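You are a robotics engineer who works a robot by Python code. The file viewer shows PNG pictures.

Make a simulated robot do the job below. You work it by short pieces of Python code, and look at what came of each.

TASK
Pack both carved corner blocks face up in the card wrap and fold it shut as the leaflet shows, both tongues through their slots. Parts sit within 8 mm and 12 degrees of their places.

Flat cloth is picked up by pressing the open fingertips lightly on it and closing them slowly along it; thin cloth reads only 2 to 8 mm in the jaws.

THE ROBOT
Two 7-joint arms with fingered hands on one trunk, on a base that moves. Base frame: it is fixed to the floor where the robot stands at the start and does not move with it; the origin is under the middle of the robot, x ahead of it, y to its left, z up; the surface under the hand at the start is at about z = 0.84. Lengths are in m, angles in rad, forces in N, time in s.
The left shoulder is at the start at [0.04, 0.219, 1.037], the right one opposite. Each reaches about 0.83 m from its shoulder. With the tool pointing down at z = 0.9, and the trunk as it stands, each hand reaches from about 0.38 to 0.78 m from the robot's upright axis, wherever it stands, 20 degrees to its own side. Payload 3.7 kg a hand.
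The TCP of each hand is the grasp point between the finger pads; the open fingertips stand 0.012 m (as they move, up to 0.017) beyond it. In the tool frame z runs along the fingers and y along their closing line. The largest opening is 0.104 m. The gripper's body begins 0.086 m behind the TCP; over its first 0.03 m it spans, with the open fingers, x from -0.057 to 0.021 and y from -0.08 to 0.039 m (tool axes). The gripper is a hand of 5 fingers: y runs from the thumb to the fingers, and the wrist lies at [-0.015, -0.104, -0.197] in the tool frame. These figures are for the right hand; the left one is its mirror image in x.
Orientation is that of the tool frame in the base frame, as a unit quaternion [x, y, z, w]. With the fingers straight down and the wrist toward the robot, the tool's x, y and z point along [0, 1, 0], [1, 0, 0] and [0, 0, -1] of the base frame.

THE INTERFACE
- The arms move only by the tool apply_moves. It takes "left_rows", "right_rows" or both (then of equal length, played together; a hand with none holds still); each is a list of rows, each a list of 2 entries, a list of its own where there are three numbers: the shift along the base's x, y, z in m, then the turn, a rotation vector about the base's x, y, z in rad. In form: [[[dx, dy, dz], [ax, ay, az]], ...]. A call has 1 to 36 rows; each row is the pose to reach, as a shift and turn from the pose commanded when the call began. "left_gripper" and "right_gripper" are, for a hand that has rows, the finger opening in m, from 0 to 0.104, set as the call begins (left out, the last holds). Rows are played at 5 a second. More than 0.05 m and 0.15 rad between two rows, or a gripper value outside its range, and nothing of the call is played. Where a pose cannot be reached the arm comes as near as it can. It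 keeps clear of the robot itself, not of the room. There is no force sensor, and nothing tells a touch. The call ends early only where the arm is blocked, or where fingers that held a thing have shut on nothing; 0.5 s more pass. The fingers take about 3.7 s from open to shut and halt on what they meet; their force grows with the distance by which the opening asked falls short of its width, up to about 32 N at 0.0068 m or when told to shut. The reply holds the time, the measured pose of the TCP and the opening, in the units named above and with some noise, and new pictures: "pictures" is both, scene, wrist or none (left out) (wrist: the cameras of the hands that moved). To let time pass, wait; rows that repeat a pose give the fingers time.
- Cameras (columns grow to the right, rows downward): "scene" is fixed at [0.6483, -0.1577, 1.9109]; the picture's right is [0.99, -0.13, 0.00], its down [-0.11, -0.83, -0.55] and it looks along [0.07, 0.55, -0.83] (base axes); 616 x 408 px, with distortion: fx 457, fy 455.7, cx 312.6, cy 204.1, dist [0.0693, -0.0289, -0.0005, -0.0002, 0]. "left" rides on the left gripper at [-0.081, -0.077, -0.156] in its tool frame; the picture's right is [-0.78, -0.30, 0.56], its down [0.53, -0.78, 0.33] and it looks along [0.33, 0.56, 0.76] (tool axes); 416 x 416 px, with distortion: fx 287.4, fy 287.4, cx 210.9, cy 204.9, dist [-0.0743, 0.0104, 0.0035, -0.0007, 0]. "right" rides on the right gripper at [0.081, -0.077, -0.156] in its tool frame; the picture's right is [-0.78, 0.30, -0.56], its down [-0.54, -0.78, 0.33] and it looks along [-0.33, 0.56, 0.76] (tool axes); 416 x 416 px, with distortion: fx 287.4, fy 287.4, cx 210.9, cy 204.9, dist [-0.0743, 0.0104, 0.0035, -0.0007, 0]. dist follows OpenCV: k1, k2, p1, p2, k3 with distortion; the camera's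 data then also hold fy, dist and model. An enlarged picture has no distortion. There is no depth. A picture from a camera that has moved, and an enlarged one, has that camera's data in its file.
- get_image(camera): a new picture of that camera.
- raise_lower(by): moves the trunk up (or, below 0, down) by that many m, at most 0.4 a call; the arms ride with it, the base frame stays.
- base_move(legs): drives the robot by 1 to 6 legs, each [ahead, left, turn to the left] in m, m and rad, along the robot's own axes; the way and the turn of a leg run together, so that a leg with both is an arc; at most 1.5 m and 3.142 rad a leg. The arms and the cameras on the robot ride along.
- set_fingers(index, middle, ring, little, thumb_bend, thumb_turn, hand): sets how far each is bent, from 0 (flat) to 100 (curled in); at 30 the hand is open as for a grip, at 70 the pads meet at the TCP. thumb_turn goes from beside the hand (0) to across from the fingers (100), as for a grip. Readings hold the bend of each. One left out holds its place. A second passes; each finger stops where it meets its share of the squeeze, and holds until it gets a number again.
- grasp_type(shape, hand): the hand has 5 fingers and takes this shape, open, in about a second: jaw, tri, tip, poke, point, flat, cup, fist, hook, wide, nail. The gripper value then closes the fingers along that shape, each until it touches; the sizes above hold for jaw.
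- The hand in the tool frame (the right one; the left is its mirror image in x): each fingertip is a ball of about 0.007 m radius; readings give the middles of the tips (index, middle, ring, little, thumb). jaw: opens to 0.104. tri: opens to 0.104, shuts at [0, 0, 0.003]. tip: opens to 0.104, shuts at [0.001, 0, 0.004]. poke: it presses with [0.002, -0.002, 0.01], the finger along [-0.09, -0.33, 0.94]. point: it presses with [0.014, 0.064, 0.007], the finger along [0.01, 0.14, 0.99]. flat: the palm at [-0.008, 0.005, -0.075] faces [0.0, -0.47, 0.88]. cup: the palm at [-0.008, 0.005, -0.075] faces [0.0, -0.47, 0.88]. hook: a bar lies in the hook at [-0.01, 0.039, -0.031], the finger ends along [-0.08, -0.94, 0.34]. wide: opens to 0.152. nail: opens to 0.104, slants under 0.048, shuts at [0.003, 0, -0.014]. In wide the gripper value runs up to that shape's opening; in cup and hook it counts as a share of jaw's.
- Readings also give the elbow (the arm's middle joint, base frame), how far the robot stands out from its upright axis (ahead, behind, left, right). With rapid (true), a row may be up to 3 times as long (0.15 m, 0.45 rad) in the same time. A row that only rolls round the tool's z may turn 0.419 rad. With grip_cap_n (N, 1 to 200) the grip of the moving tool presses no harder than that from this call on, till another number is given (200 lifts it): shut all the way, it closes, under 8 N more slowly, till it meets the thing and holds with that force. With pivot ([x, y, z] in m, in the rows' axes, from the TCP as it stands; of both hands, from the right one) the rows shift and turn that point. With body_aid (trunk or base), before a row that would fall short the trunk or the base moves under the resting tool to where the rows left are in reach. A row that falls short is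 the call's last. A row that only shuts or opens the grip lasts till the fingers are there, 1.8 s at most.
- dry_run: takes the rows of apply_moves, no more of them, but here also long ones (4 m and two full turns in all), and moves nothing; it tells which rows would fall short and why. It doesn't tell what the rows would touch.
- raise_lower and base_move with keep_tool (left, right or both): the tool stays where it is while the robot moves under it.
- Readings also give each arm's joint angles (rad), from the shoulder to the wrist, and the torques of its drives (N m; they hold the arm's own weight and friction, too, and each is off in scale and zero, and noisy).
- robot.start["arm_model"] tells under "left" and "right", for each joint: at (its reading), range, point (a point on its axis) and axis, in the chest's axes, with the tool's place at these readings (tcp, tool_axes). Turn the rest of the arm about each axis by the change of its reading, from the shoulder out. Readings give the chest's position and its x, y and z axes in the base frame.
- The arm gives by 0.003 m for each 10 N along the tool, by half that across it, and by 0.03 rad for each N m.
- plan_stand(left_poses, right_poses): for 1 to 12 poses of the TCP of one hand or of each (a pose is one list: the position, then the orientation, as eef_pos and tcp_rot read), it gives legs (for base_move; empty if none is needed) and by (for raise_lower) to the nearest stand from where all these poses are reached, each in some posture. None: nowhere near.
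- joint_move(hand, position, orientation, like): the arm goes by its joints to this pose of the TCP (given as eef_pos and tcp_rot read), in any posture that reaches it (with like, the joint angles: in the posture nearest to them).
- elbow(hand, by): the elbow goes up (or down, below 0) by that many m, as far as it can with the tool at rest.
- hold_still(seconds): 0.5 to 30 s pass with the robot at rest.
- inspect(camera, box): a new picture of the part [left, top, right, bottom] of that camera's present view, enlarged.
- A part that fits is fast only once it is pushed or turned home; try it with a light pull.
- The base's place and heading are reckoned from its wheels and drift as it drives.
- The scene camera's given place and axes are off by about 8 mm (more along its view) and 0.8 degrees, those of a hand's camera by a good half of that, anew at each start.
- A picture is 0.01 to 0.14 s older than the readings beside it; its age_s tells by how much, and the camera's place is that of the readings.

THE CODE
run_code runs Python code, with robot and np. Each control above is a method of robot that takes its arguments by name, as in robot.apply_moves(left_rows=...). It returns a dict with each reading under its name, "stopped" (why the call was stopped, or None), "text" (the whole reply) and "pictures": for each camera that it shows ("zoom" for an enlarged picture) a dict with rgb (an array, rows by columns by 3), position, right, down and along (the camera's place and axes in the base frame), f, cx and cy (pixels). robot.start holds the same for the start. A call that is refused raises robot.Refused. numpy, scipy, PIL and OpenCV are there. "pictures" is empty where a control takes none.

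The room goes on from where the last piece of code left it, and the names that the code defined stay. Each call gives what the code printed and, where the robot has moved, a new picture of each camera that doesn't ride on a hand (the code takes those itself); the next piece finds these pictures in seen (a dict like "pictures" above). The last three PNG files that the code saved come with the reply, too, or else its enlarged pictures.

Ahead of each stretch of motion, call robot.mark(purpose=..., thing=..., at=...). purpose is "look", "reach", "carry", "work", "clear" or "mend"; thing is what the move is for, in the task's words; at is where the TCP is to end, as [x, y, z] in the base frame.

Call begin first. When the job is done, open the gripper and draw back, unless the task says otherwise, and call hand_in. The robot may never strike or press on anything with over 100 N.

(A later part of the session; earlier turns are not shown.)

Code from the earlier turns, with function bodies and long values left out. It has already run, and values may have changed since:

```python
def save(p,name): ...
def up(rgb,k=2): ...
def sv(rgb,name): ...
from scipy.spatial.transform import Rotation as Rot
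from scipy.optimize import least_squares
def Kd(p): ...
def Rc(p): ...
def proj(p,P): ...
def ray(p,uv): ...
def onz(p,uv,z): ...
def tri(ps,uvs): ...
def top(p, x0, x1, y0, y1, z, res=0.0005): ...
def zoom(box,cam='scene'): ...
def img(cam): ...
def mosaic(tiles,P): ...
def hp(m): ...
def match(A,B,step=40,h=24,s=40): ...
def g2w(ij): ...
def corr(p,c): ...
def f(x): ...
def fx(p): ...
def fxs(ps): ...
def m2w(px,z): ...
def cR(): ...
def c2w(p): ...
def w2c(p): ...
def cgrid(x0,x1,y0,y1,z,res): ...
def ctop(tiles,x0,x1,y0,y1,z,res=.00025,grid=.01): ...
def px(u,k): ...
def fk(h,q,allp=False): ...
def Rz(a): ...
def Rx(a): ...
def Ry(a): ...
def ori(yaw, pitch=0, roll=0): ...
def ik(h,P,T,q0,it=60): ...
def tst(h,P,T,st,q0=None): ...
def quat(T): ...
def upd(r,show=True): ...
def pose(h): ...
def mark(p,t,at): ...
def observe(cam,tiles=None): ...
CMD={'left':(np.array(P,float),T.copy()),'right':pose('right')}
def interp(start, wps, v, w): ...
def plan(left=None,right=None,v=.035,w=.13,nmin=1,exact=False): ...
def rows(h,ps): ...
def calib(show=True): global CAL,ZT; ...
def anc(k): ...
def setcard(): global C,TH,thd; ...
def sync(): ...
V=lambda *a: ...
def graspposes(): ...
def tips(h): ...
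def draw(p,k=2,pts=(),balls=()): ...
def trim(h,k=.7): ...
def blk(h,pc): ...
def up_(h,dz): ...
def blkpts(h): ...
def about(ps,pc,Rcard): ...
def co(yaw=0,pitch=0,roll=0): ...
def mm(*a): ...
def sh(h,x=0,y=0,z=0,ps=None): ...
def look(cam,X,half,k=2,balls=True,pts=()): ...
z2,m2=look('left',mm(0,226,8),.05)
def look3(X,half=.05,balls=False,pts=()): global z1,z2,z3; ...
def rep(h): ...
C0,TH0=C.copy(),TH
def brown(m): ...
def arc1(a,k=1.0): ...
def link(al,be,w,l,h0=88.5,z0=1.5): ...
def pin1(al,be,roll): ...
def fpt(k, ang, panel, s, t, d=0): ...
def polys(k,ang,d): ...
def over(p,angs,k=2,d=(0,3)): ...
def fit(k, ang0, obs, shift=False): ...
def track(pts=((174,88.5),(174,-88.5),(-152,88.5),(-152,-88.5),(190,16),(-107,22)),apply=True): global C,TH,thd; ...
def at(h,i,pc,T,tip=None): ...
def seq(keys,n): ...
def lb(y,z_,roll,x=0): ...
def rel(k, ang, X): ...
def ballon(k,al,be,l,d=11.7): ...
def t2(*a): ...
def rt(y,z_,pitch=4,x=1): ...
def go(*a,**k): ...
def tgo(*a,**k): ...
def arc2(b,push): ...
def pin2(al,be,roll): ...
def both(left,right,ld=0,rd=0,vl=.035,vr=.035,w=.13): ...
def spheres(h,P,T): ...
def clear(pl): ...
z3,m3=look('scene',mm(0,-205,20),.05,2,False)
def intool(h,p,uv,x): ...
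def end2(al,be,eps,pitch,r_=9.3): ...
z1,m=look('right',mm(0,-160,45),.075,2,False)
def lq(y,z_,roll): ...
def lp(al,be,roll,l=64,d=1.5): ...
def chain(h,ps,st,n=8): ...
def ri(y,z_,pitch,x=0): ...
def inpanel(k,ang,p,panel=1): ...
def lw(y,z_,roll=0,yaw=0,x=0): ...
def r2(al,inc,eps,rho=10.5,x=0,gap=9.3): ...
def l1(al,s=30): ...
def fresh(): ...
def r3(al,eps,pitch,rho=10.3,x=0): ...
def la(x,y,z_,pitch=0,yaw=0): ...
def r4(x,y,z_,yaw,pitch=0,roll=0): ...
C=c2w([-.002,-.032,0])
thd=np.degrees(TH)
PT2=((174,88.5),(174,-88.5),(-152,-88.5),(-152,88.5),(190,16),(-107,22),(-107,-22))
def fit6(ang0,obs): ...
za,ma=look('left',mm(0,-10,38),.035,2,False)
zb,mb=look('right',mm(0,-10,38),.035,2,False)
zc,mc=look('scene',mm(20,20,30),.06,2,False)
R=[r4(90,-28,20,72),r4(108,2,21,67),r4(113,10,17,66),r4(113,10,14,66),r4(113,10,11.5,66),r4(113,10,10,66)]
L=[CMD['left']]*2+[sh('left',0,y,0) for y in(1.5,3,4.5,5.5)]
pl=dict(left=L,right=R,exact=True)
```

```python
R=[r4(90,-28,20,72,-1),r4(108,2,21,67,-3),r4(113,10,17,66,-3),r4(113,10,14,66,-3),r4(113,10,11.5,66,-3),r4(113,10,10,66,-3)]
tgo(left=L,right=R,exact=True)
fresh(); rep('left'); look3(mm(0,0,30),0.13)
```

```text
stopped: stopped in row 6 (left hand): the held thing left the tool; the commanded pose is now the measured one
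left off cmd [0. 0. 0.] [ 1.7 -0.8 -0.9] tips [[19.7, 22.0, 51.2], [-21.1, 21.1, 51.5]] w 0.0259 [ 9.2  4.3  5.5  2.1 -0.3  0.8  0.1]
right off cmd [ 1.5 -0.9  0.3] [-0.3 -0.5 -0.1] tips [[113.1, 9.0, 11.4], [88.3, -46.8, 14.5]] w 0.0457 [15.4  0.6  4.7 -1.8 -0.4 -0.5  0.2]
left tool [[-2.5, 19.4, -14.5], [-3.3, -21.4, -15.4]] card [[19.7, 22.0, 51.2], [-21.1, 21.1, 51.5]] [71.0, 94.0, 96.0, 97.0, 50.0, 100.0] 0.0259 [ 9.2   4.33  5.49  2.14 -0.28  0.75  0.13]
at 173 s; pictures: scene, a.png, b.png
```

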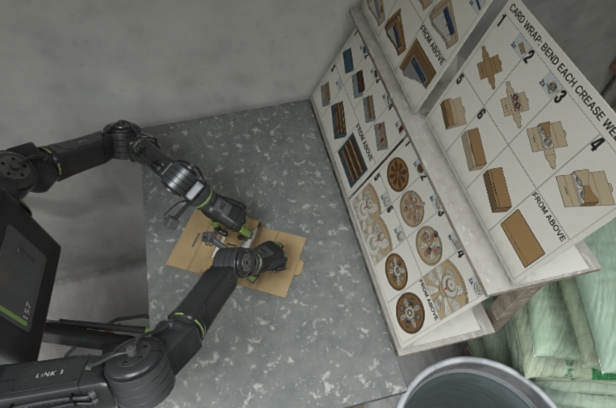

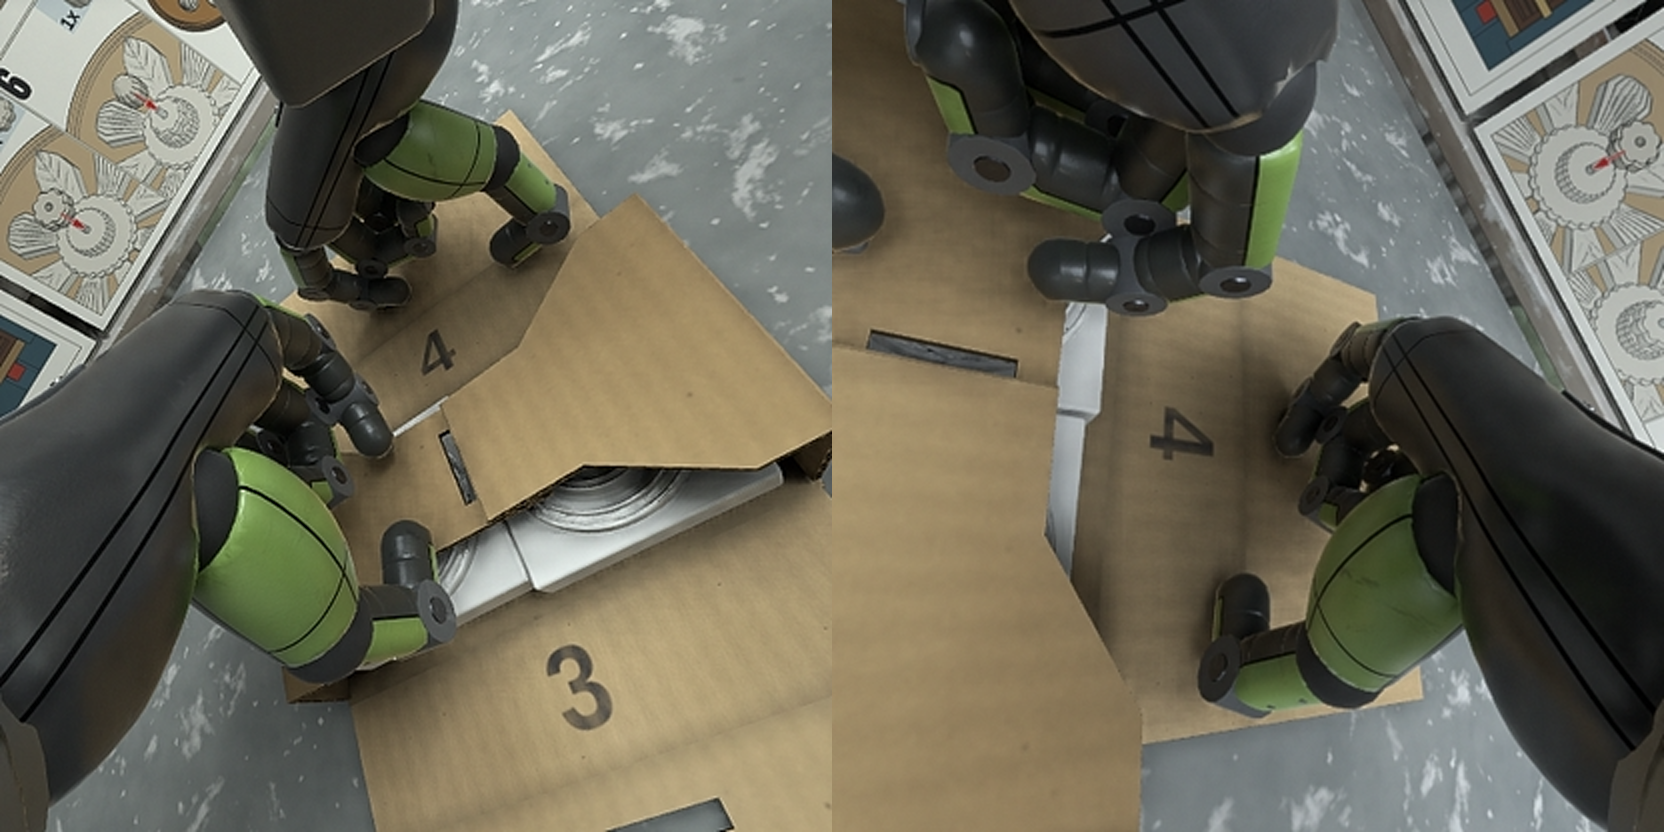

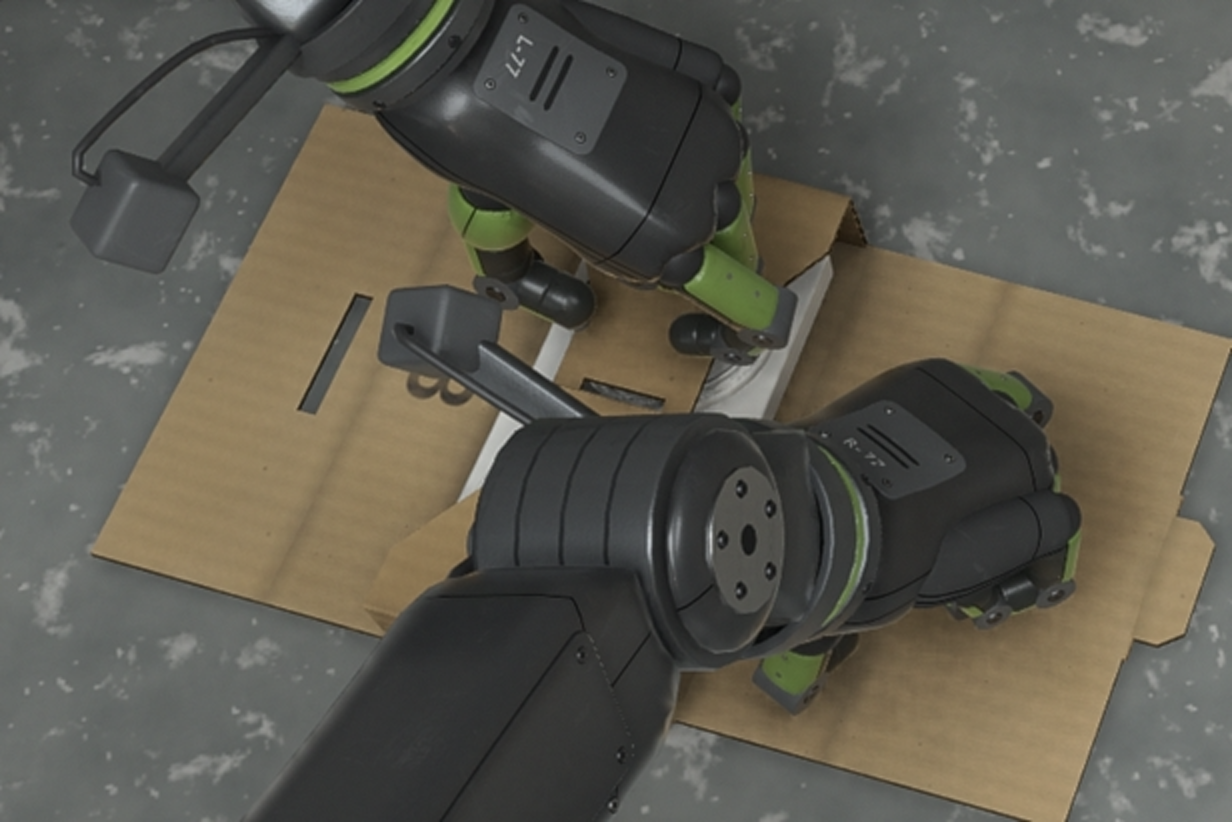

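```python
track(PT2)
x=fit6({1:[96,85],2:[81,100],3:[0],4:[0]},[(z3,(866,246),1,0,0,45.3,3),(z3,(849,198),1,1,0,45.3,3),(z3,(584,377),1,1,84.3,-13.8,3),(z3,(666,399),1,1,84.3,13.8,3),(z2,(439,434),1,1,84.3,13.8,3),(z2,(465,505),1,1,84.3,-13.8,3),(z1,(39,329),1,1,84.3,-13.8,3),(z1,(187,358),1,1,84.3,13.8,3),
(z2,(636,194),2,1,0,45.3,3),(z2,(579,237),2,1,20.3,45.3,3),(z2,(758,467),2,1,20.3,-45.3,3),(z2,(585,464),2,1,54.5,-23.2,3),(z2,(488,519),2,1,89,-23.2,3),(z1,(310,711),2,1,20.3,45.3,3),(z1,(213,538),2,1,54.5,23.2,3),(z1,(224,387),2,1,89,23.2,3),(z2,(814,481),2,0,0,-45.3,1.5),
(z3,(92,552),3,1,60.5,-88.5,0),(z3,(298,408),3,1,19.5,-22.7,0),(z3,(373,297),3,1,12.5,22.7,0),(z3,(1214,540),4,2,15.2,16.2,0),(z1,(543,295),4,1,78.2,88.5,0),(z2,(508,110),4,1,78.2,-88.5,0),(z1,(590,697),4,1,0,-88.5,0)][:-1])
print(np.round((C-C0)*1000,1),thd)
za,ma=look('left',mm(0,-10,38),.035,2,False); sv(ma,'a.png')
```

```text
moves [[2.0, 4.8], [1.2, 4.4], [-10.4, 13.2], [-9.2, -4.8], [1.6, 4.8], [1.2, 6.4]]
card moved [1.5 5.7] mm -0.33 deg; n 4
{1: array([97.5, 84.4]), 2: array([ 80. , 102.7]), 3: array([0.3]), 4: array([1.])} base [ 0.   0.7 -1.2 -0.   0.4  0.3] res [ 0.6 -0.9  0.3  0.4 -0.3 -0.1 -0.5 -0.1 -0.8  0.7 -0.3  0.3  0.6  0.4  0.2  0.8 -0.6  0.3 -0.2  0.1 -0.2  0.7  0.3  0.2 -0.3  1.   0.4  0.9  0.5
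  0.6  1.3  0.7  0.3  0.8 -0.8  0.1 -0.7  0.4  0.2  0.4  0.2  0.2 -0.2 -0.2 -0.2 -0. ]
[ 8.  12.4  0. ] -23.806269698499595
at 173 s; pictures: a.png
```

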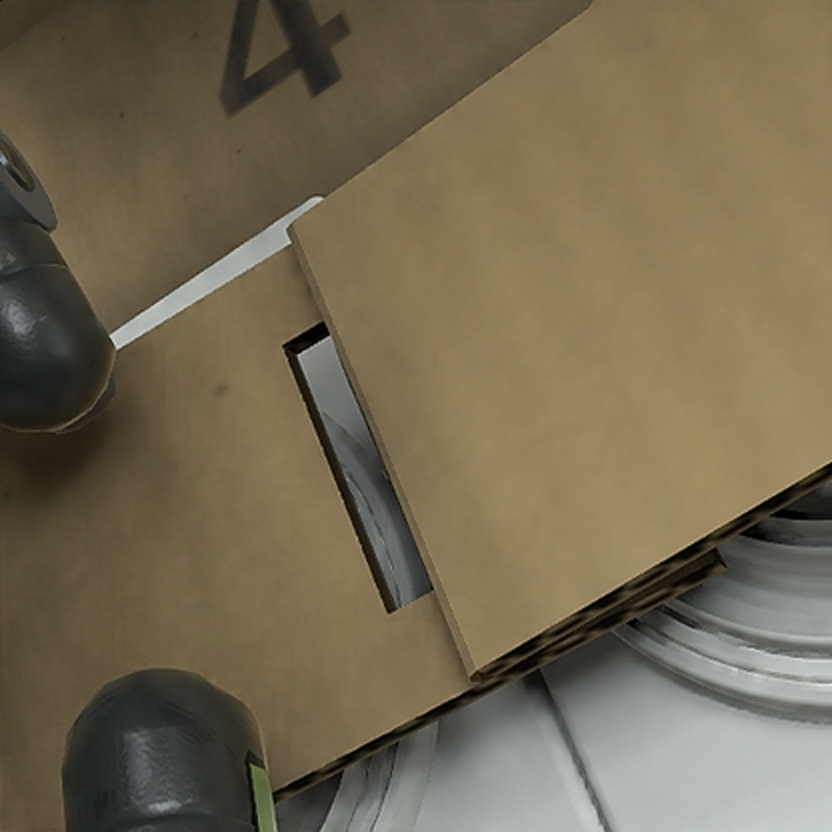

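```python
LP=(-2.8,-1,-15)
R=[r4(100,-25,45,68,0),r4(60,-62,68,78,15),rt(-116,46,22,8),rt(-113,34,29,0)]
L=[la(-1,17,39.5,1)]
pl=both(L,R,ld=5,vl=.004,vr=.03); clear(pl); go(**pl,dry=True)
mark('mend','tongue of flap 2',L[-1][0])
tgo(**pl)
track(PT2); fresh(); look3(mm(0,-10,35),0.09)
```

```text
hand-hand gap mm [15, 17, 28, 40, 31, 28, 33, 33, 33]
9 rows: every row is in reach
left fingertips at the last pose, as now bent (base frame): [[0.529, 0.441, 0.878], [0.512, 0.462, 0.911], [0.515, 0.478, 0.92], [0.519, 0.488, 0.926], [0.492, 0.457, 0.878]]
right fingertips at the last pose, as now bent (base frame): [[0.48, 0.378, 0.903], [0.471, 0.332, 0.915], [0.483, 0.319, 0.921], [0.492, 0.311, 0.926], [0.459, 0.329, 0.874]]
  moves [[0.0, 0.0], [0.0, -0.4], [0.0, -0.4], [-10.4, -14.8], [0.0, 0.0], [0.0, -0.4], [0.0, 0.0]]
card moved [-0.  -0.2] mm 0.02 deg; n 6
left off cmd [-0.2  0.1 -0.2] [ 0.8 -1.6 -0.7] tips [[19.8, 17.8, 37.7], [-20.5, 17.0, 39.0]] w 0.025 [ 9.7  4.3  5.2  2.3 -0.1  0.6  0.1]
right off cmd [ 1.5 -0.9  1.5] [-0.1 -0.6  0.2] tips [[1.6, -60.6, 62.8], [0.3, -114.0, 34.7]] w 0.0455 [12.8 -0.3  6.1  1.  -0.2 -0.8  0.1]
at 175 s; pictures: scene, a.png, b.png
```

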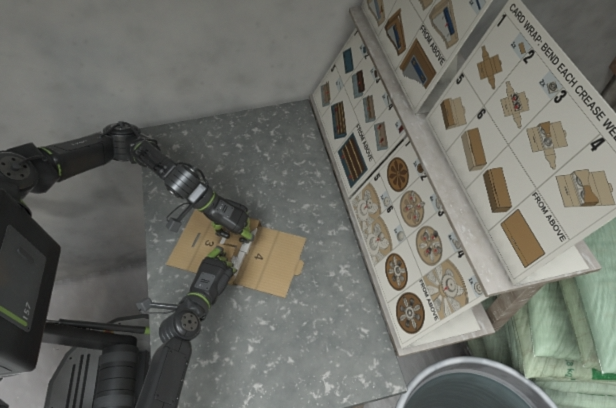

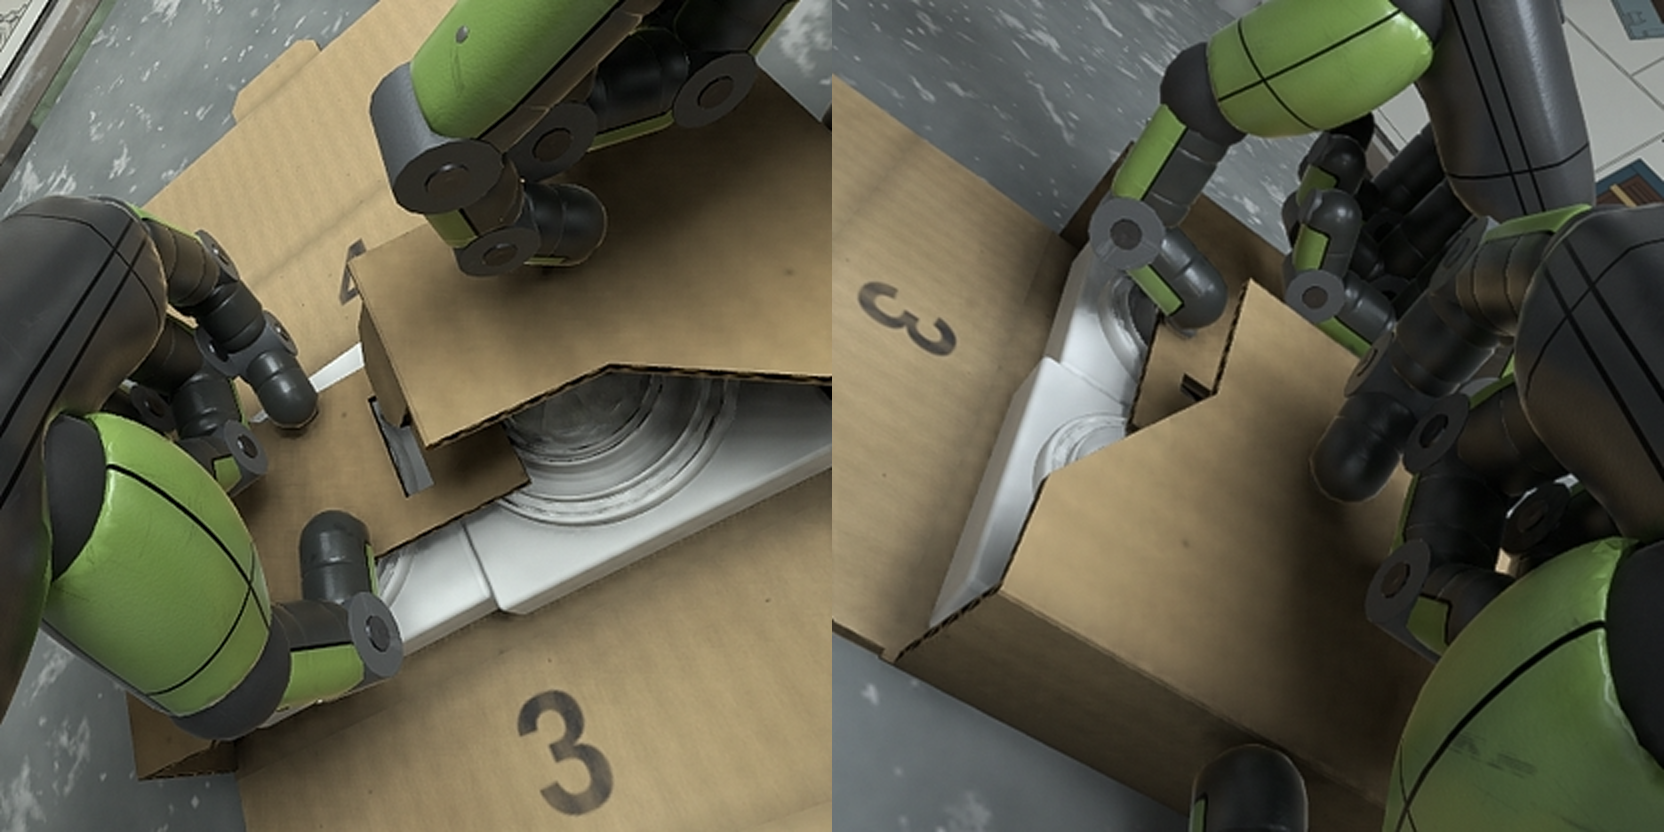

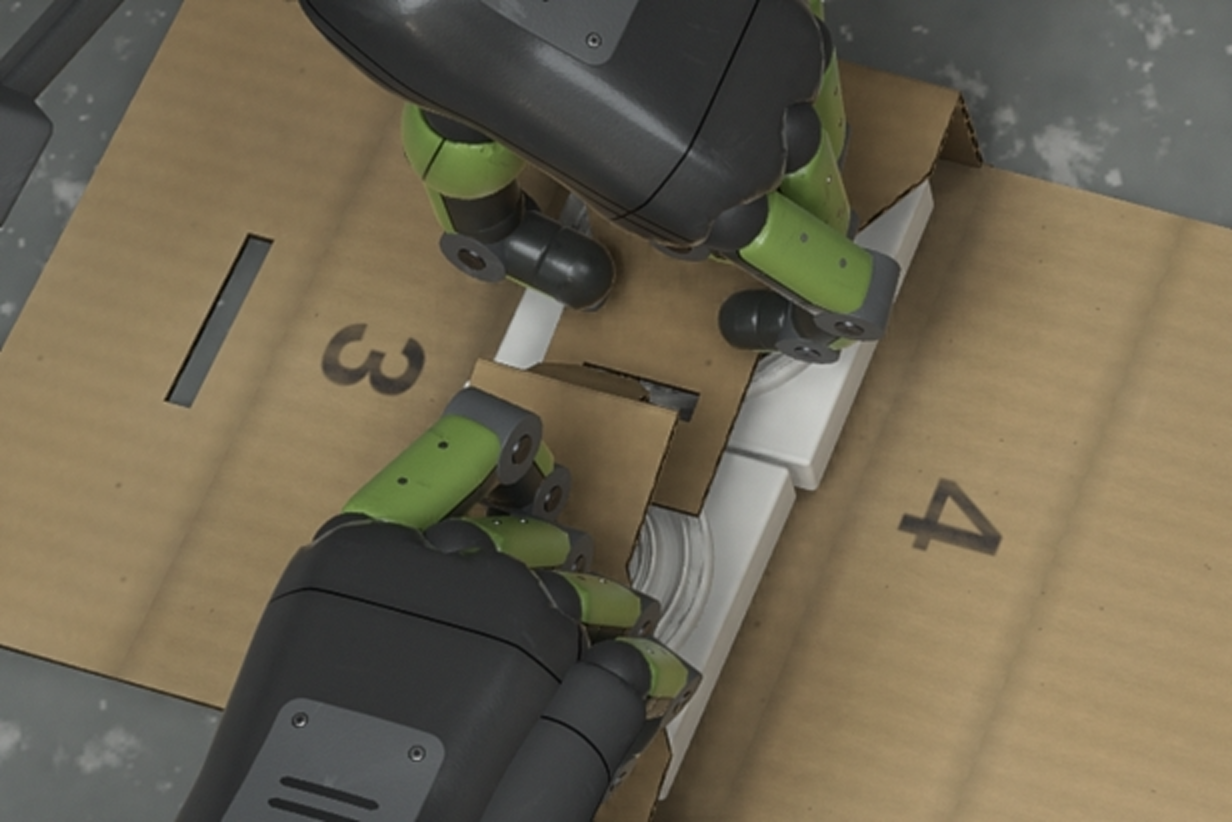

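```python
a1=fit(1,[95,90],[(z3,(961,93),1,0,45.3,3),(z3,(984,163),0,0,45.3,3),(z3,(700,394),1,84.3,13.8,3),(z3,(699,513),1,110.8,23.2,3),(z2,(367,399),1,84.3,13.8,3),(z2,(407,498),1,84.3,-13.8,3),(z2,(528,480),1,110.8,-23.2,3),(z2,(139,777),1,0,-45.3,3),(z1,(353,373),1,84.3,-13.8,3)])
a2=fit(2,[70,95,75],[(z1,(169,586),1,0,-45.3,3),(z1,(214,478),1,20.3,-45.3,3),(z1,(385,393),1,54.5,-23.2,3),(z1,(420,279),1,89,-23.2,3),(z3,(477,359),1,89,-23.2,3),(z3,(677,412),1,89,23.2,3),(z2,(352,261),1,89,23.2,3),(z2,(428,443),1,89,-23.2,3),(z2,(608,365),1,54.5,-23.2,3),(z2,(364,371),2,15.2,6.8,3),(z2,(386,424),2,15.2,-6.8,3)])
print(inpanel(2,a2,w2c(tips('right'))[[0]]*1000),inpanel(2,a2,w2c(tips('right'))[[4]]*1000,0),inpanel(1,a1,w2c(tips('left'))[[0,4]]*1000), inpanel(1,a1,[fpt(2,a2,2,15.2,0,d) for d in(0,3)]))
```

```text
flap 1 angles [95.3 92.6] shift [0.  0.1] res mm [-0.7  0.2 -0.2 -0.1 -0.6  0.5 -1.   0.9 -0.5 -0.2 -1.  -0.4 -0.6  0.1 -1.7  0.3  0.   1.2]
flap 2 angles [65.  99.5 71.1] shift [-0.4  0.1] res mm [ 0.3 -0.2  0.4 -0.5 -0.4  1.1 -0.8  0.6 -0.9  0.4 -0.7  0.8 -1.5  0.  -0.8  0.9 -0.  -0.  -0.  -0.7 -0.3 -0.8]
[[50.2  1.6 12.2]] [[40.9  0.3 10.6]] [[ 66.7  19.8   9.5]
 [ 67.4 -20.5  10.9]] [[95.6  0.  25.4]
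 [92.9  0.  26.7]]
at 175 s; pictures: none, as the robot has not moved
```

```python
R=[rt(-108,33.5,27,0),rt(-104,33.5,24,0),rt(-102,33.5,21,0),rt(-101.5,33.3,18.3,0)]
pl=dict(left=[CMD['left']]*4,right=R,exact=True); clear(pl)
mark('work','tongue of flap 2',R[-1][0])
tgo(right=R,exact=True)
track(PT2); fresh(); look3(mm(0,-10,35),0.09)
```

```text
hand-hand gap mm [27, 21, 18, 17]
  moves [[0.0, 0.4], [0.0, 0.0], [0.0, 0.0], [-0.4, 0.4], [0.0, 0.4], [0.0, 0.0], [0.0, 0.4]]
card moved [-0.1  0.2] mm 0.02 deg; n 7
left off cmd [-0.2  0.1  0. ] [ 0.8 -1.5 -0.5] tips [[19.8, 17.6, 37.9], [-20.0, 17.8, 38.8]] w 0.0244 [ 9.1  3.8  5.   2.3 -0.1  0.5  0.1]
right off cmd [ 1.4 -0.7  0.1] [ 1.  -1.  -0.8] tips [[2.2, -45.4, 50.6], [0.8, -103.1, 32.8]] w 0.0456 [14.5 -0.3  6.2  0.4 -0.2 -0.9  0.1]
at 176 s; pictures: scene, a.png, b.png
```

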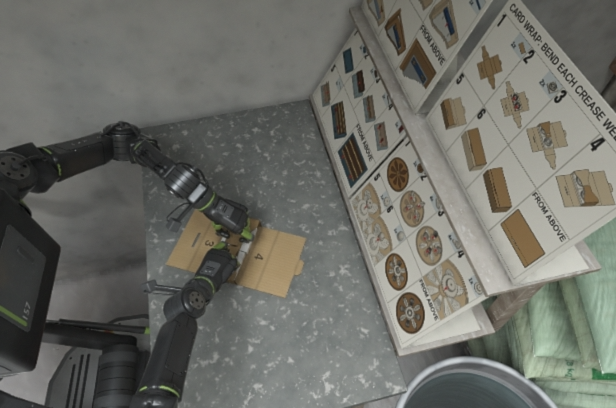

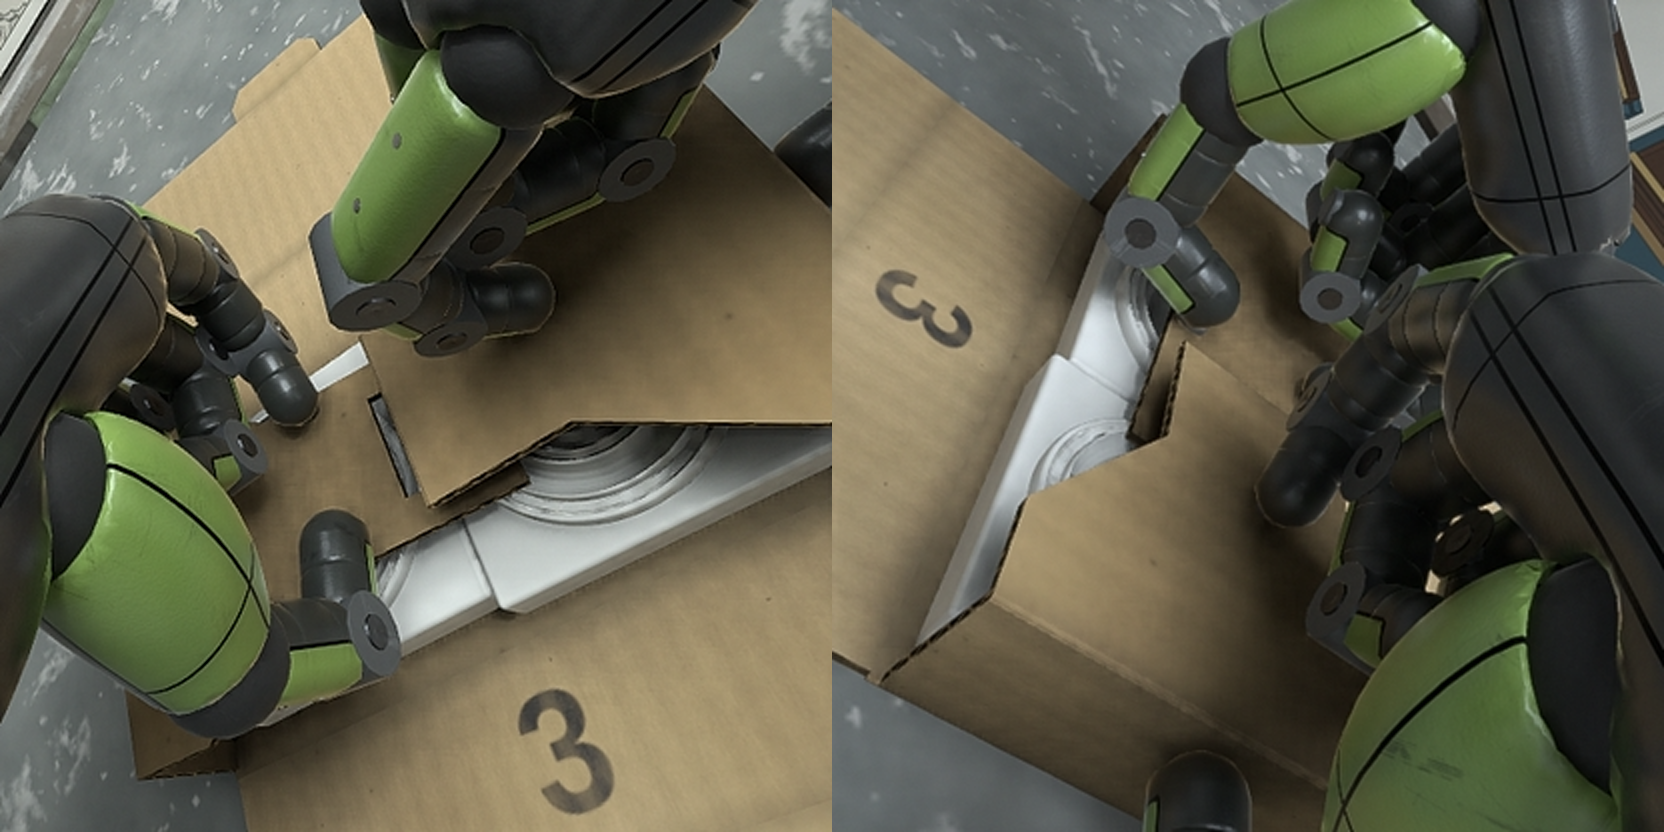

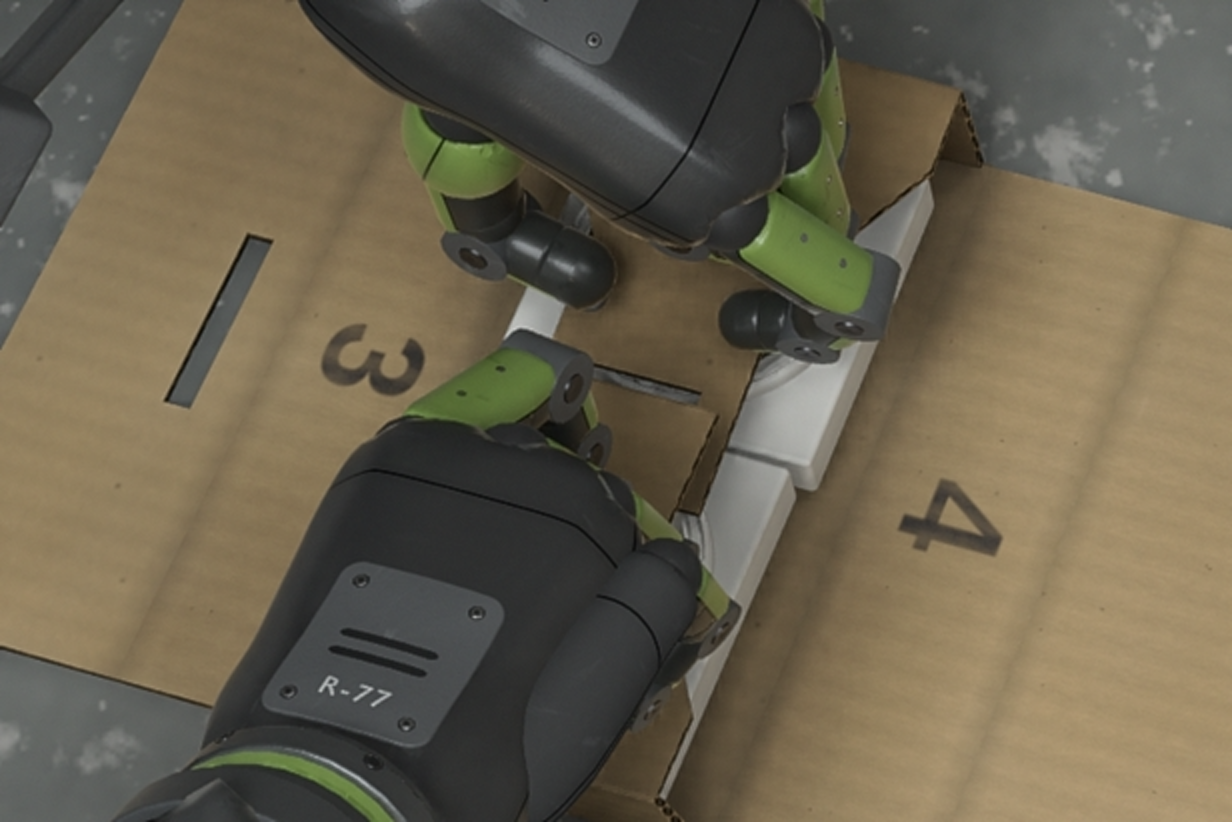

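```python
a2=fit(2,[80,100],[(z1,(160,593),1,0,-45.3,3),(z1,(197,495),1,20.3,-45.3,3),(z1,(337,435),1,54.5,-23.2,3),(z1,(352,340),1,89,-23.2,3),(z3,(717,416),1,89,23.2,3),(z3,(659,799),1,0,45.3,3),(z2,(434,505),1,89,-23.2,3),(z2,(572,422),1,54.5,-23.2,3)])
tp=inpanel(1,a1,[fpt(2,list(a2)+[71],2,15.2,0,d) for d in(0,3)]); print(tp)
assert 83<tp[1,0] and tp[0,0]<92.5 and tp[0,2]<3
R=[rt(-99,33.3,18.3,0),rt(-96.3,33.4,18.4,0),rt(-93.5,33.5,18.5,0)]
L=[sh('left',0,3,1),sh('left',0,6,1.7),sh('left',0,9,2.2)]
tgo(left=L,right=R,exact=True)
track(PT2); fresh(); look3(mm(0,-10,35),0.09)
```

```text
flap 2 angles [ 79.2 103.1] shift [ 0.6 -0.1] res mm [-0.2 -0.4 -0.8  0.1 -1.1  0.6 -0.4  0.3  0.   0.1 -1.1  0.1 -1.9 -0.3 -0.5 -0.9]
[[90.7  0.  -1.2]
 [87.7  0.  -0.8]]
  moves [[0.0, 2.4], [-0.4, 2.0], [-14.0, 13.6], [-12.0, -13.6], [0.0, 2.4], [-0.4, 2.8], [-0.4, 3.2]]
card moved [-0.2  2.7] mm -0.14 deg; n 5
left off cmd [ 0.6 -1.  -0.4] [ 1.4  0.5 -0.6] tips [[20.7, 24.4, 39.9], [-19.4, 24.8, 40.6]] w 0.0251 [ 9.7  3.6  6.2  2.8 -0.2  0.7  0.1]
right off cmd [ 0.8 -1.3 -0.6] [ 0.7 -1.  -1.3] tips [[2.0, -40.2, 50.4], [0.8, -97.9, 32.5]] w 0.0445 [13.9 -0.9  7.   0.2 -0.3 -1.   0.2]
at 178 s; pictures: scene, a.png, b.png
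```

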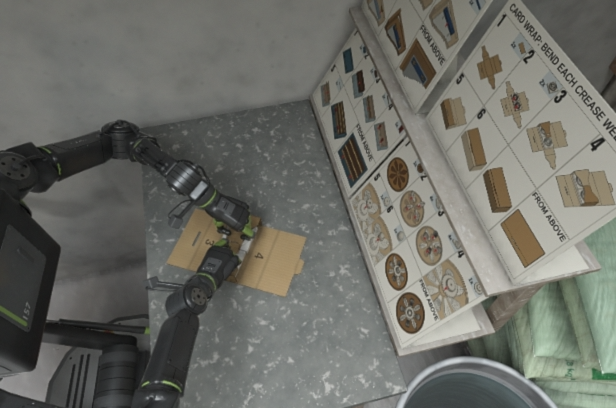

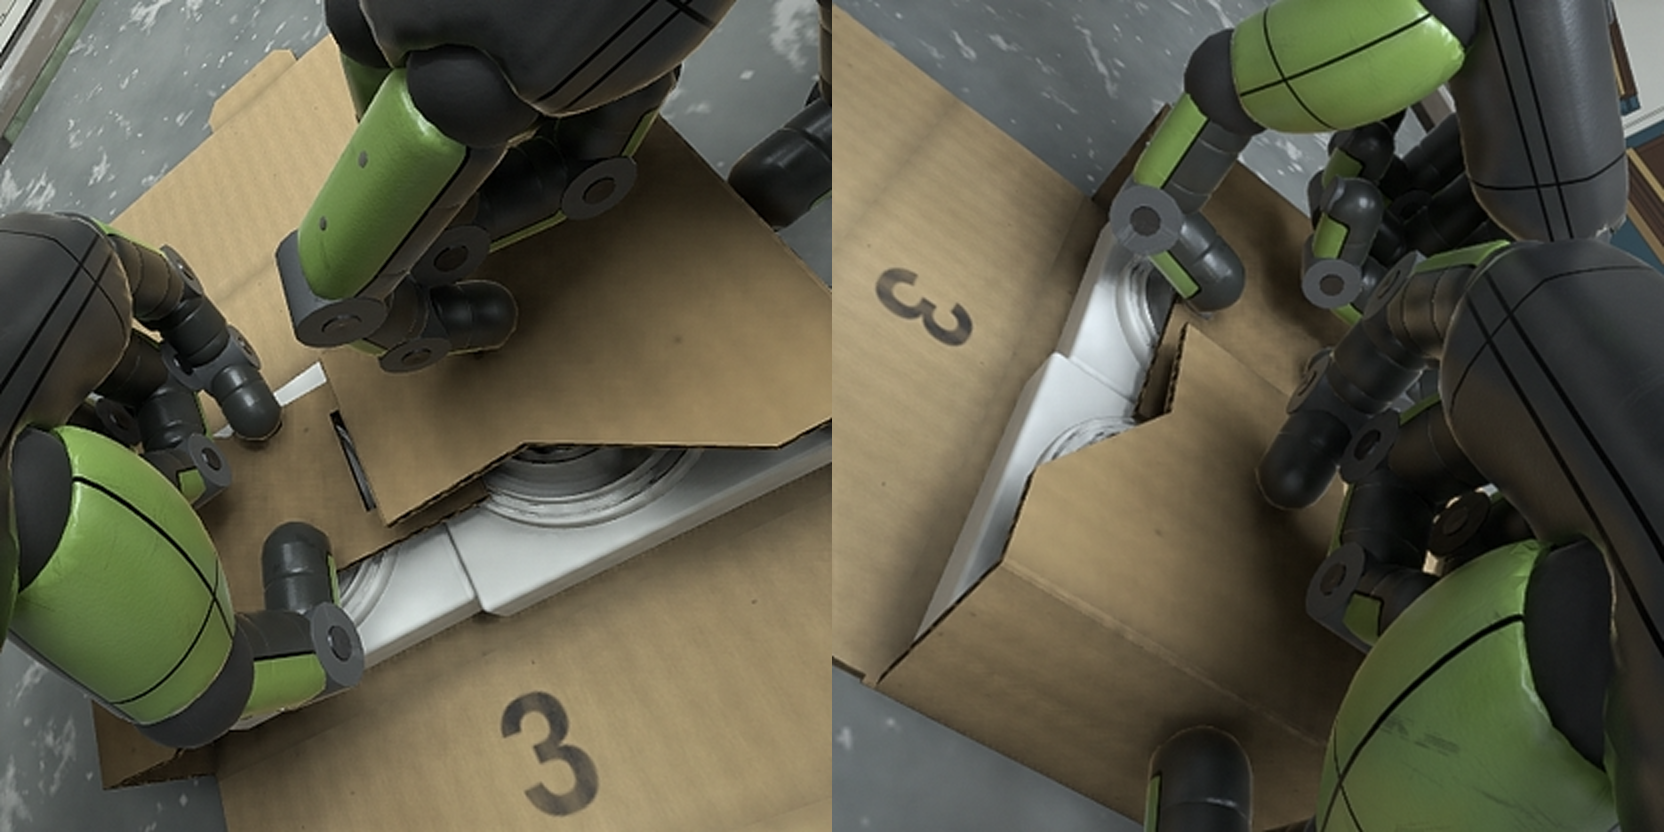

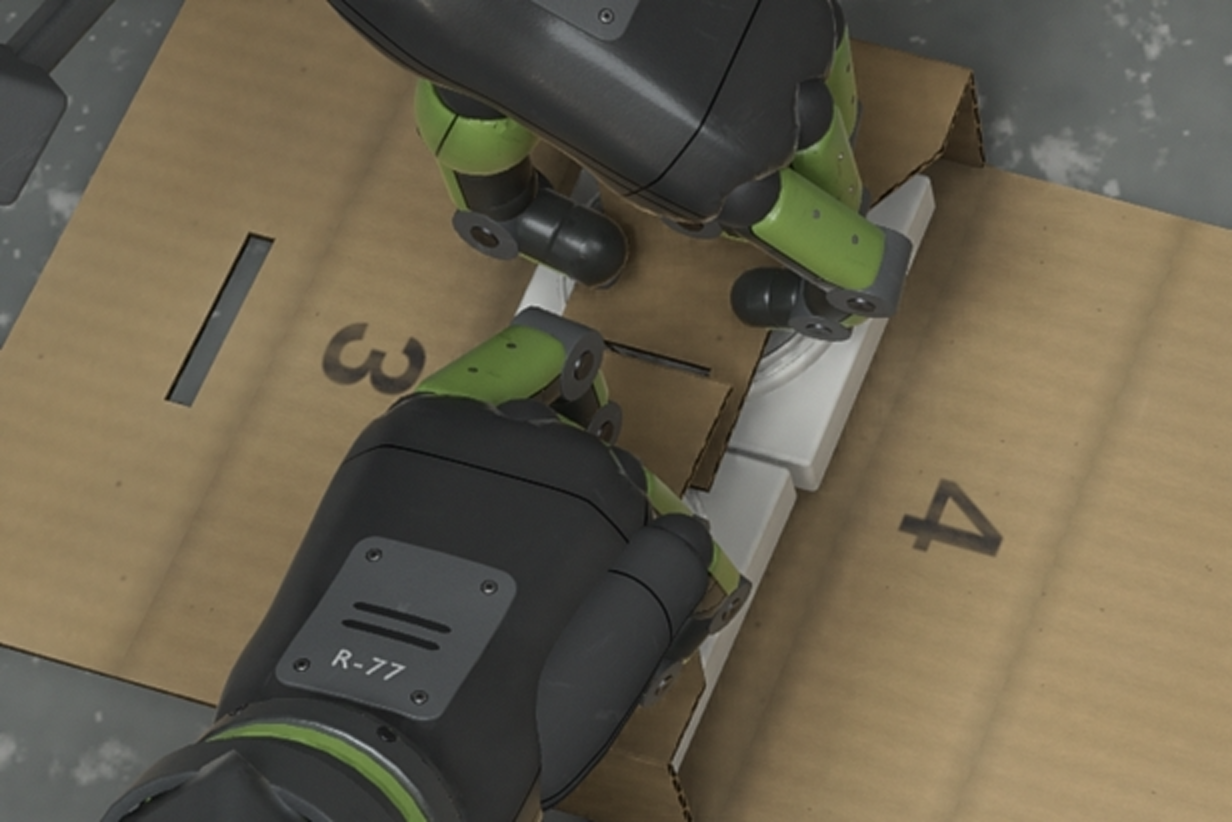

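```python
a1=fit(1,[90,95],[(z3,(974,70),1,0,45.3,3),(z3,(985,166),0,0,45.3,3),(z3,(712,369),1,84.3,13.8,3),(z3,(711,488),1,110.8,23.2,3),(z2,(330,414),1,84.3,13.8,3),(z2,(368,512),1,84.3,-13.8,3),(z2,(489,494),1,110.8,-23.2,3),(z2,(104,787),1,0,-45.3,3)])
a2=fit(2,[85,95],[(z1,(170,559),1,0,-45.3,3),(z1,(205,466),1,20.3,-45.3,3),(z1,(340,411),1,54.5,-23.2,3),(z1,(354,321),1,89,-23.2,3),(z3,(730,386),1,89,23.2,3),(z3,(668,764),1,0,45.3,3),(z2,(389,523),1,89,-23.2,3),(z2,(526,443),1,54.5,-23.2,3),(z2,(778,445),1,20.3,-45.3,3)])
print(inpanel(1,a1,[fpt(2,list(a2)+[71],2,s,0,1.5) for s in(0,15.2)]))
```

```text
flap 1 angles [ 82.9 104.6] shift [ 0.5 -0.2] res mm [-0.1 -0.8  0.3 -0.1  0.2 -0.8 -0.2 -0.6  0.7 -0.   0.5 -0.4  0.3  0.3  0.5 -0.3]
flap 2 angles [91.  91.9] shift [ 0.6 -0. ] res mm [ 0.5 -1.2 -0.2 -0.7 -0.4  0.   0.2 -0.3  0.5 -0.4  0.1 -0.6  0.5 -0.2  1.2 -0.9  0.5 -0.2]
[[91.3  0.  13.2]
 [89.   0.  -1.8]]
at 178 s; pictures: none, as the robot has not moved
```

```python
L=[sh('left',0,-1.5,3),sh('left',0,-3,6),sh('left',0,-3.5,9),sh('left',0,-2,14)]
R=[CMD['right'],rt(-96.6,33.5,19,0),rt(-97,33.5,19.5,0),rt(-97,33.5,19.5,0)]
clear(dict(left=L,right=R))
tgo(left=L,right=R,exact=True)
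track(PT2); fresh(); look3(mm(0,-10,35),0.09)
```

```text
hand-hand gap mm [19, 19, 21, 25]
  moves [[0.0, 0.4], [0.0, 0.4], [-0.4, 0.8], [-0.4, 1.2], [0.0, 0.4], [-0.4, 0.8], [-0.4, 1.2]]
card moved [-0.2  0.7] mm -0.09 deg; n 7
left off cmd [-1.   0.2 -0.5] [ 1.9 -1.6 -1. ] tips [[20.4, 21.2, 53.6], [-19.7, 21.6, 54.4]] w 0.0251 [10.1  4.   5.8  2.8 -0.2  0.8  0.1]
right off cmd [ 0.3 -0.6  0.2] [-1.2 -0.5 -1.1] tips [[0.8, -41.5, 51.9], [-0.4, -99.1, 31.2]] w 0.046 [14.4  0.4  6.4  0.1 -0.2 -0.7  0.1]
at 179 s; pictures: scene, a.png, b.png
```

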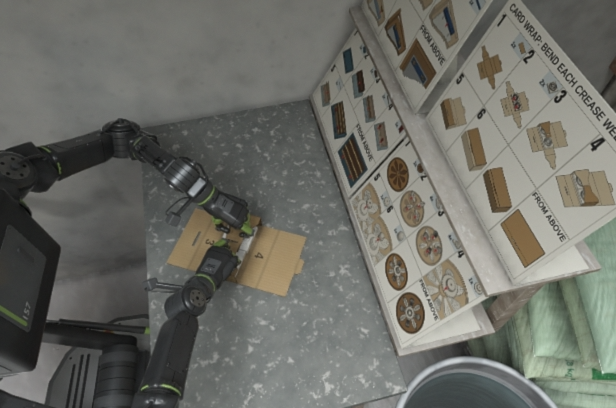

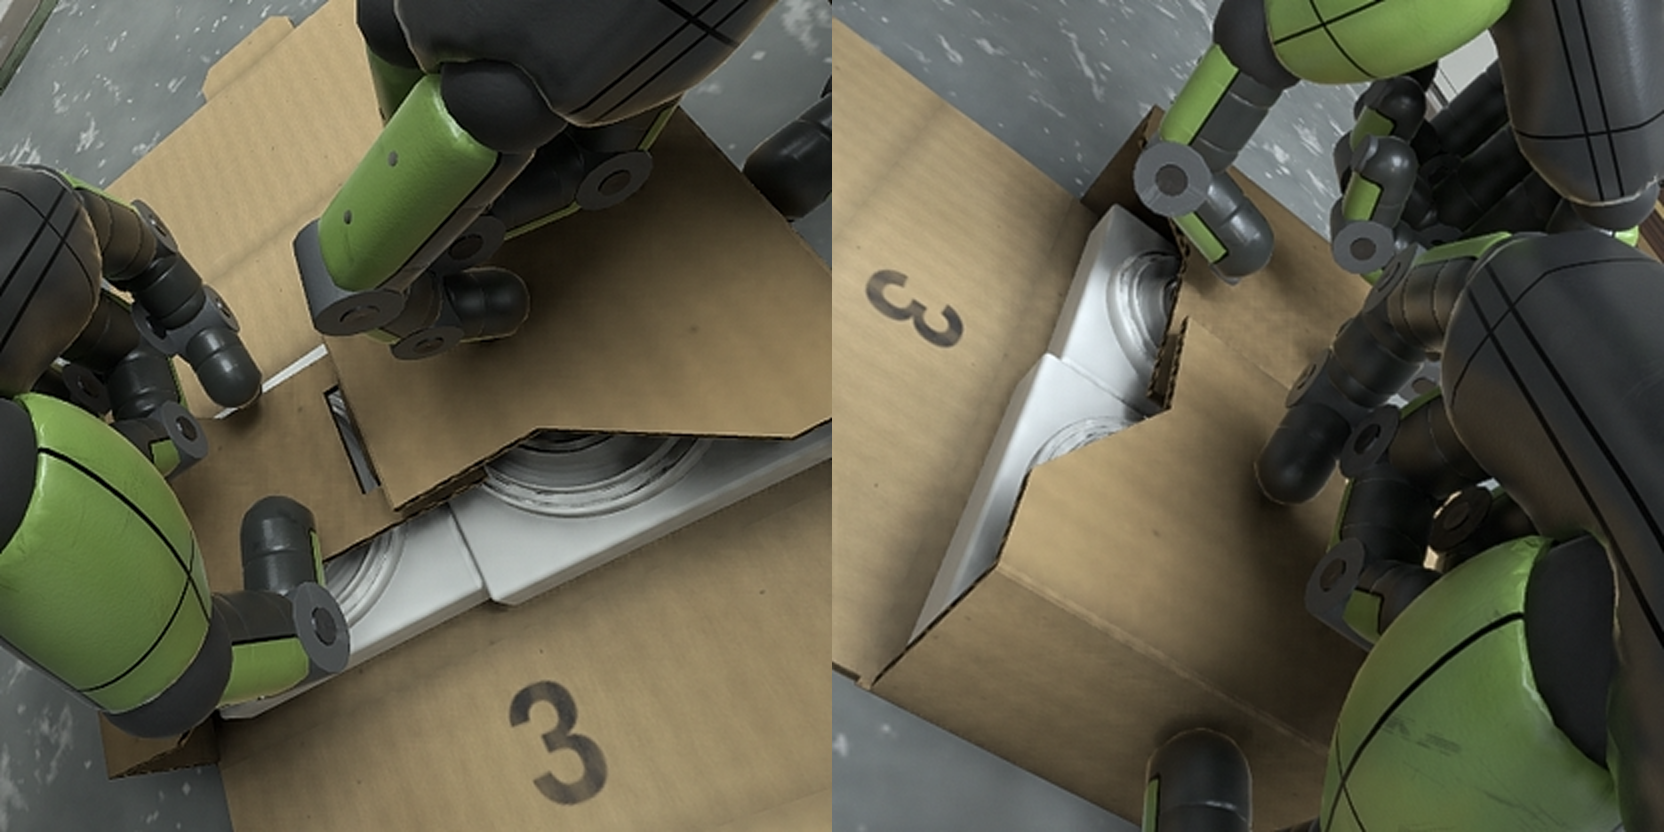

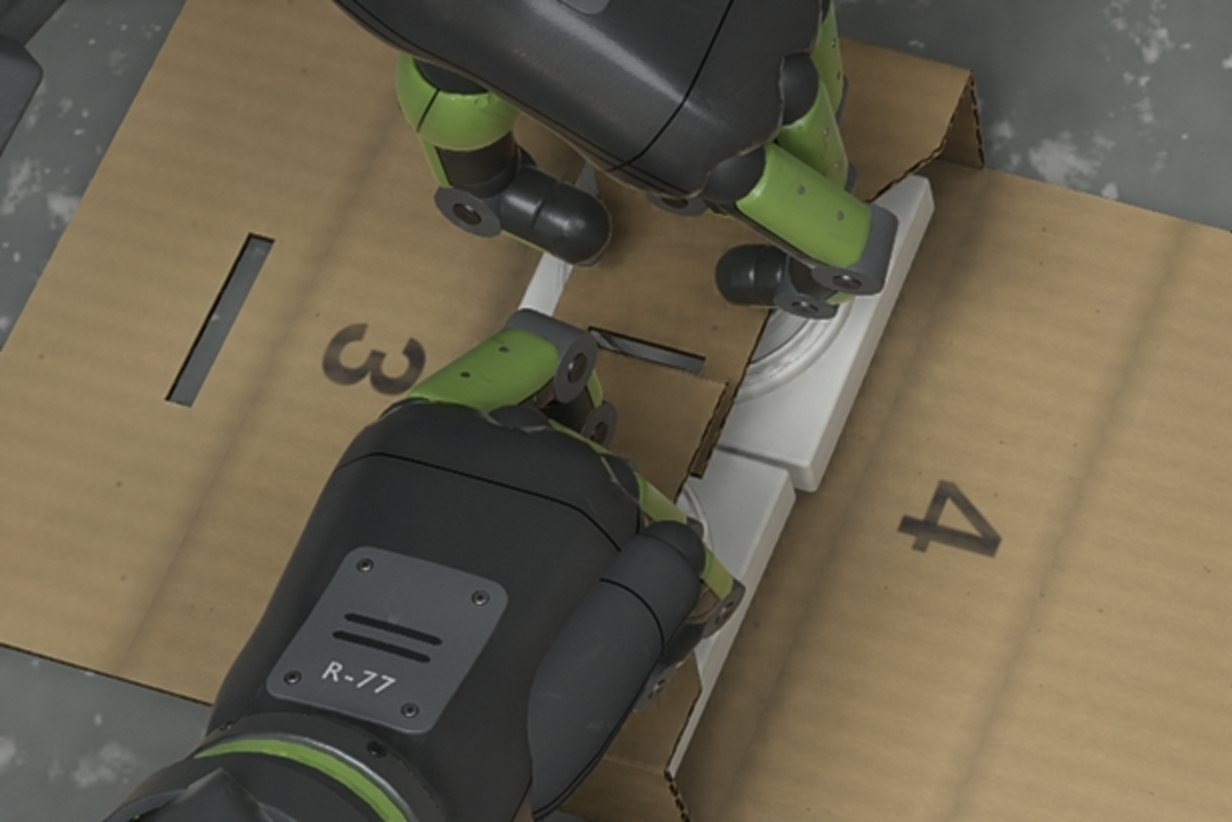

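```python
a1=fit(1,[90,95],[(z3,(972,71),1,0,45.3,3),(z3,(984,166),0,0,45.3,3),(z3,(705,357),1,84.3,13.8,3),(z3,(590,328),1,84.3,-13.8,3),(z3,(703,476),1,110.8,23.2,3),(z2,(323,392),1,84.3,13.8,3),(z2,(364,495),1,84.3,-13.8,3),(z2,(484,476),1,110.8,-23.2,3),(z2,(107,776),1,0,-45.3,3),(z1,(325,106),1,0,-45.3,3),(z1,(357,247),1,55.3,-23.2,3)])
a2=fit(2,[85,95],[(z1,(168,562),1,0,-45.3,3),(z1,(201,468),1,20.3,-45.3,3),(z1,(339,407),1,54.5,-23.2,3),(z1,(355,316),1,89,-23.2,3),(z3,(726,383),1,89,23.2,3),(z3,(665,771),1,0,45.3,3),(z2,(395,508),1,89,-23.2,3),(z2,(536,428),1,54.5,-23.2,3),(z2,(790,436),1,20.3,-45.3,3)])
print(inpanel(1,a1,[fpt(2,list(a2)+[71],2,s,0,1.5) for s in(0,15.2)]))
```

```text
flap 1 angles [85.7 97. ] shift [ 0.7 -0.2] res mm [-0.2  0.6  0.6  0.1 -0.1  0.6 -0.3 -0.  -0.8 -0.1  0.1  0.8 -0.4  0.3  0.1  0.7  0.2  1.1  1.2 -0.8  1.9  0.9]
flap 2 angles [87.5 93.2] shift [0.5 0. ] res mm [ 1.1 -0.2  1.  -0.   0.8  0.9  1.4  0.  -0.3  0.8 -0.7  0.1 -0.1  1.3  1.   0.9  0.3  1.5]
[[92.4  0.   8.8]
 [88.3  0.  -5.9]]
at 179 s; pictures: none, as the robot has not moved
```

```python
R=[sh('right',0,3,0)]
tgo(right=R,nmin=2)
track(PT2); fresh(); look3(mm(0,-10,35),0.09)
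```

```text
moves [[0.0, 1.6], [0.4, 1.2], [0.0, 1.2], [-14.0, -14.8], [0.4, 1.2], [0.0, 1.2], [0.0, 1.6]]
card moved [0.1 1.3] mm 0.01 deg; n 6
left off cmd [-1.  -0.1 -0.5] [ 1.9 -1.9 -1. ] tips [[20.3, 19.6, 53.6], [-19.8, 20.0, 54.3]] w 0.0251 [ 9.7  3.8  6.1  2.2 -0.2  0.7  0.1]
right off cmd [ 1.4 -0.7 -0.1] [-0.1 -0.5 -0.2] tips [[1.8, -39.8, 52.2], [0.5, -97.5, 31.5]] w 0.0443 [13.8 -0.5  6.9  0.2 -0.4 -0.8  0.2]
at 180 s; pictures: scene, a.png, b.png
```

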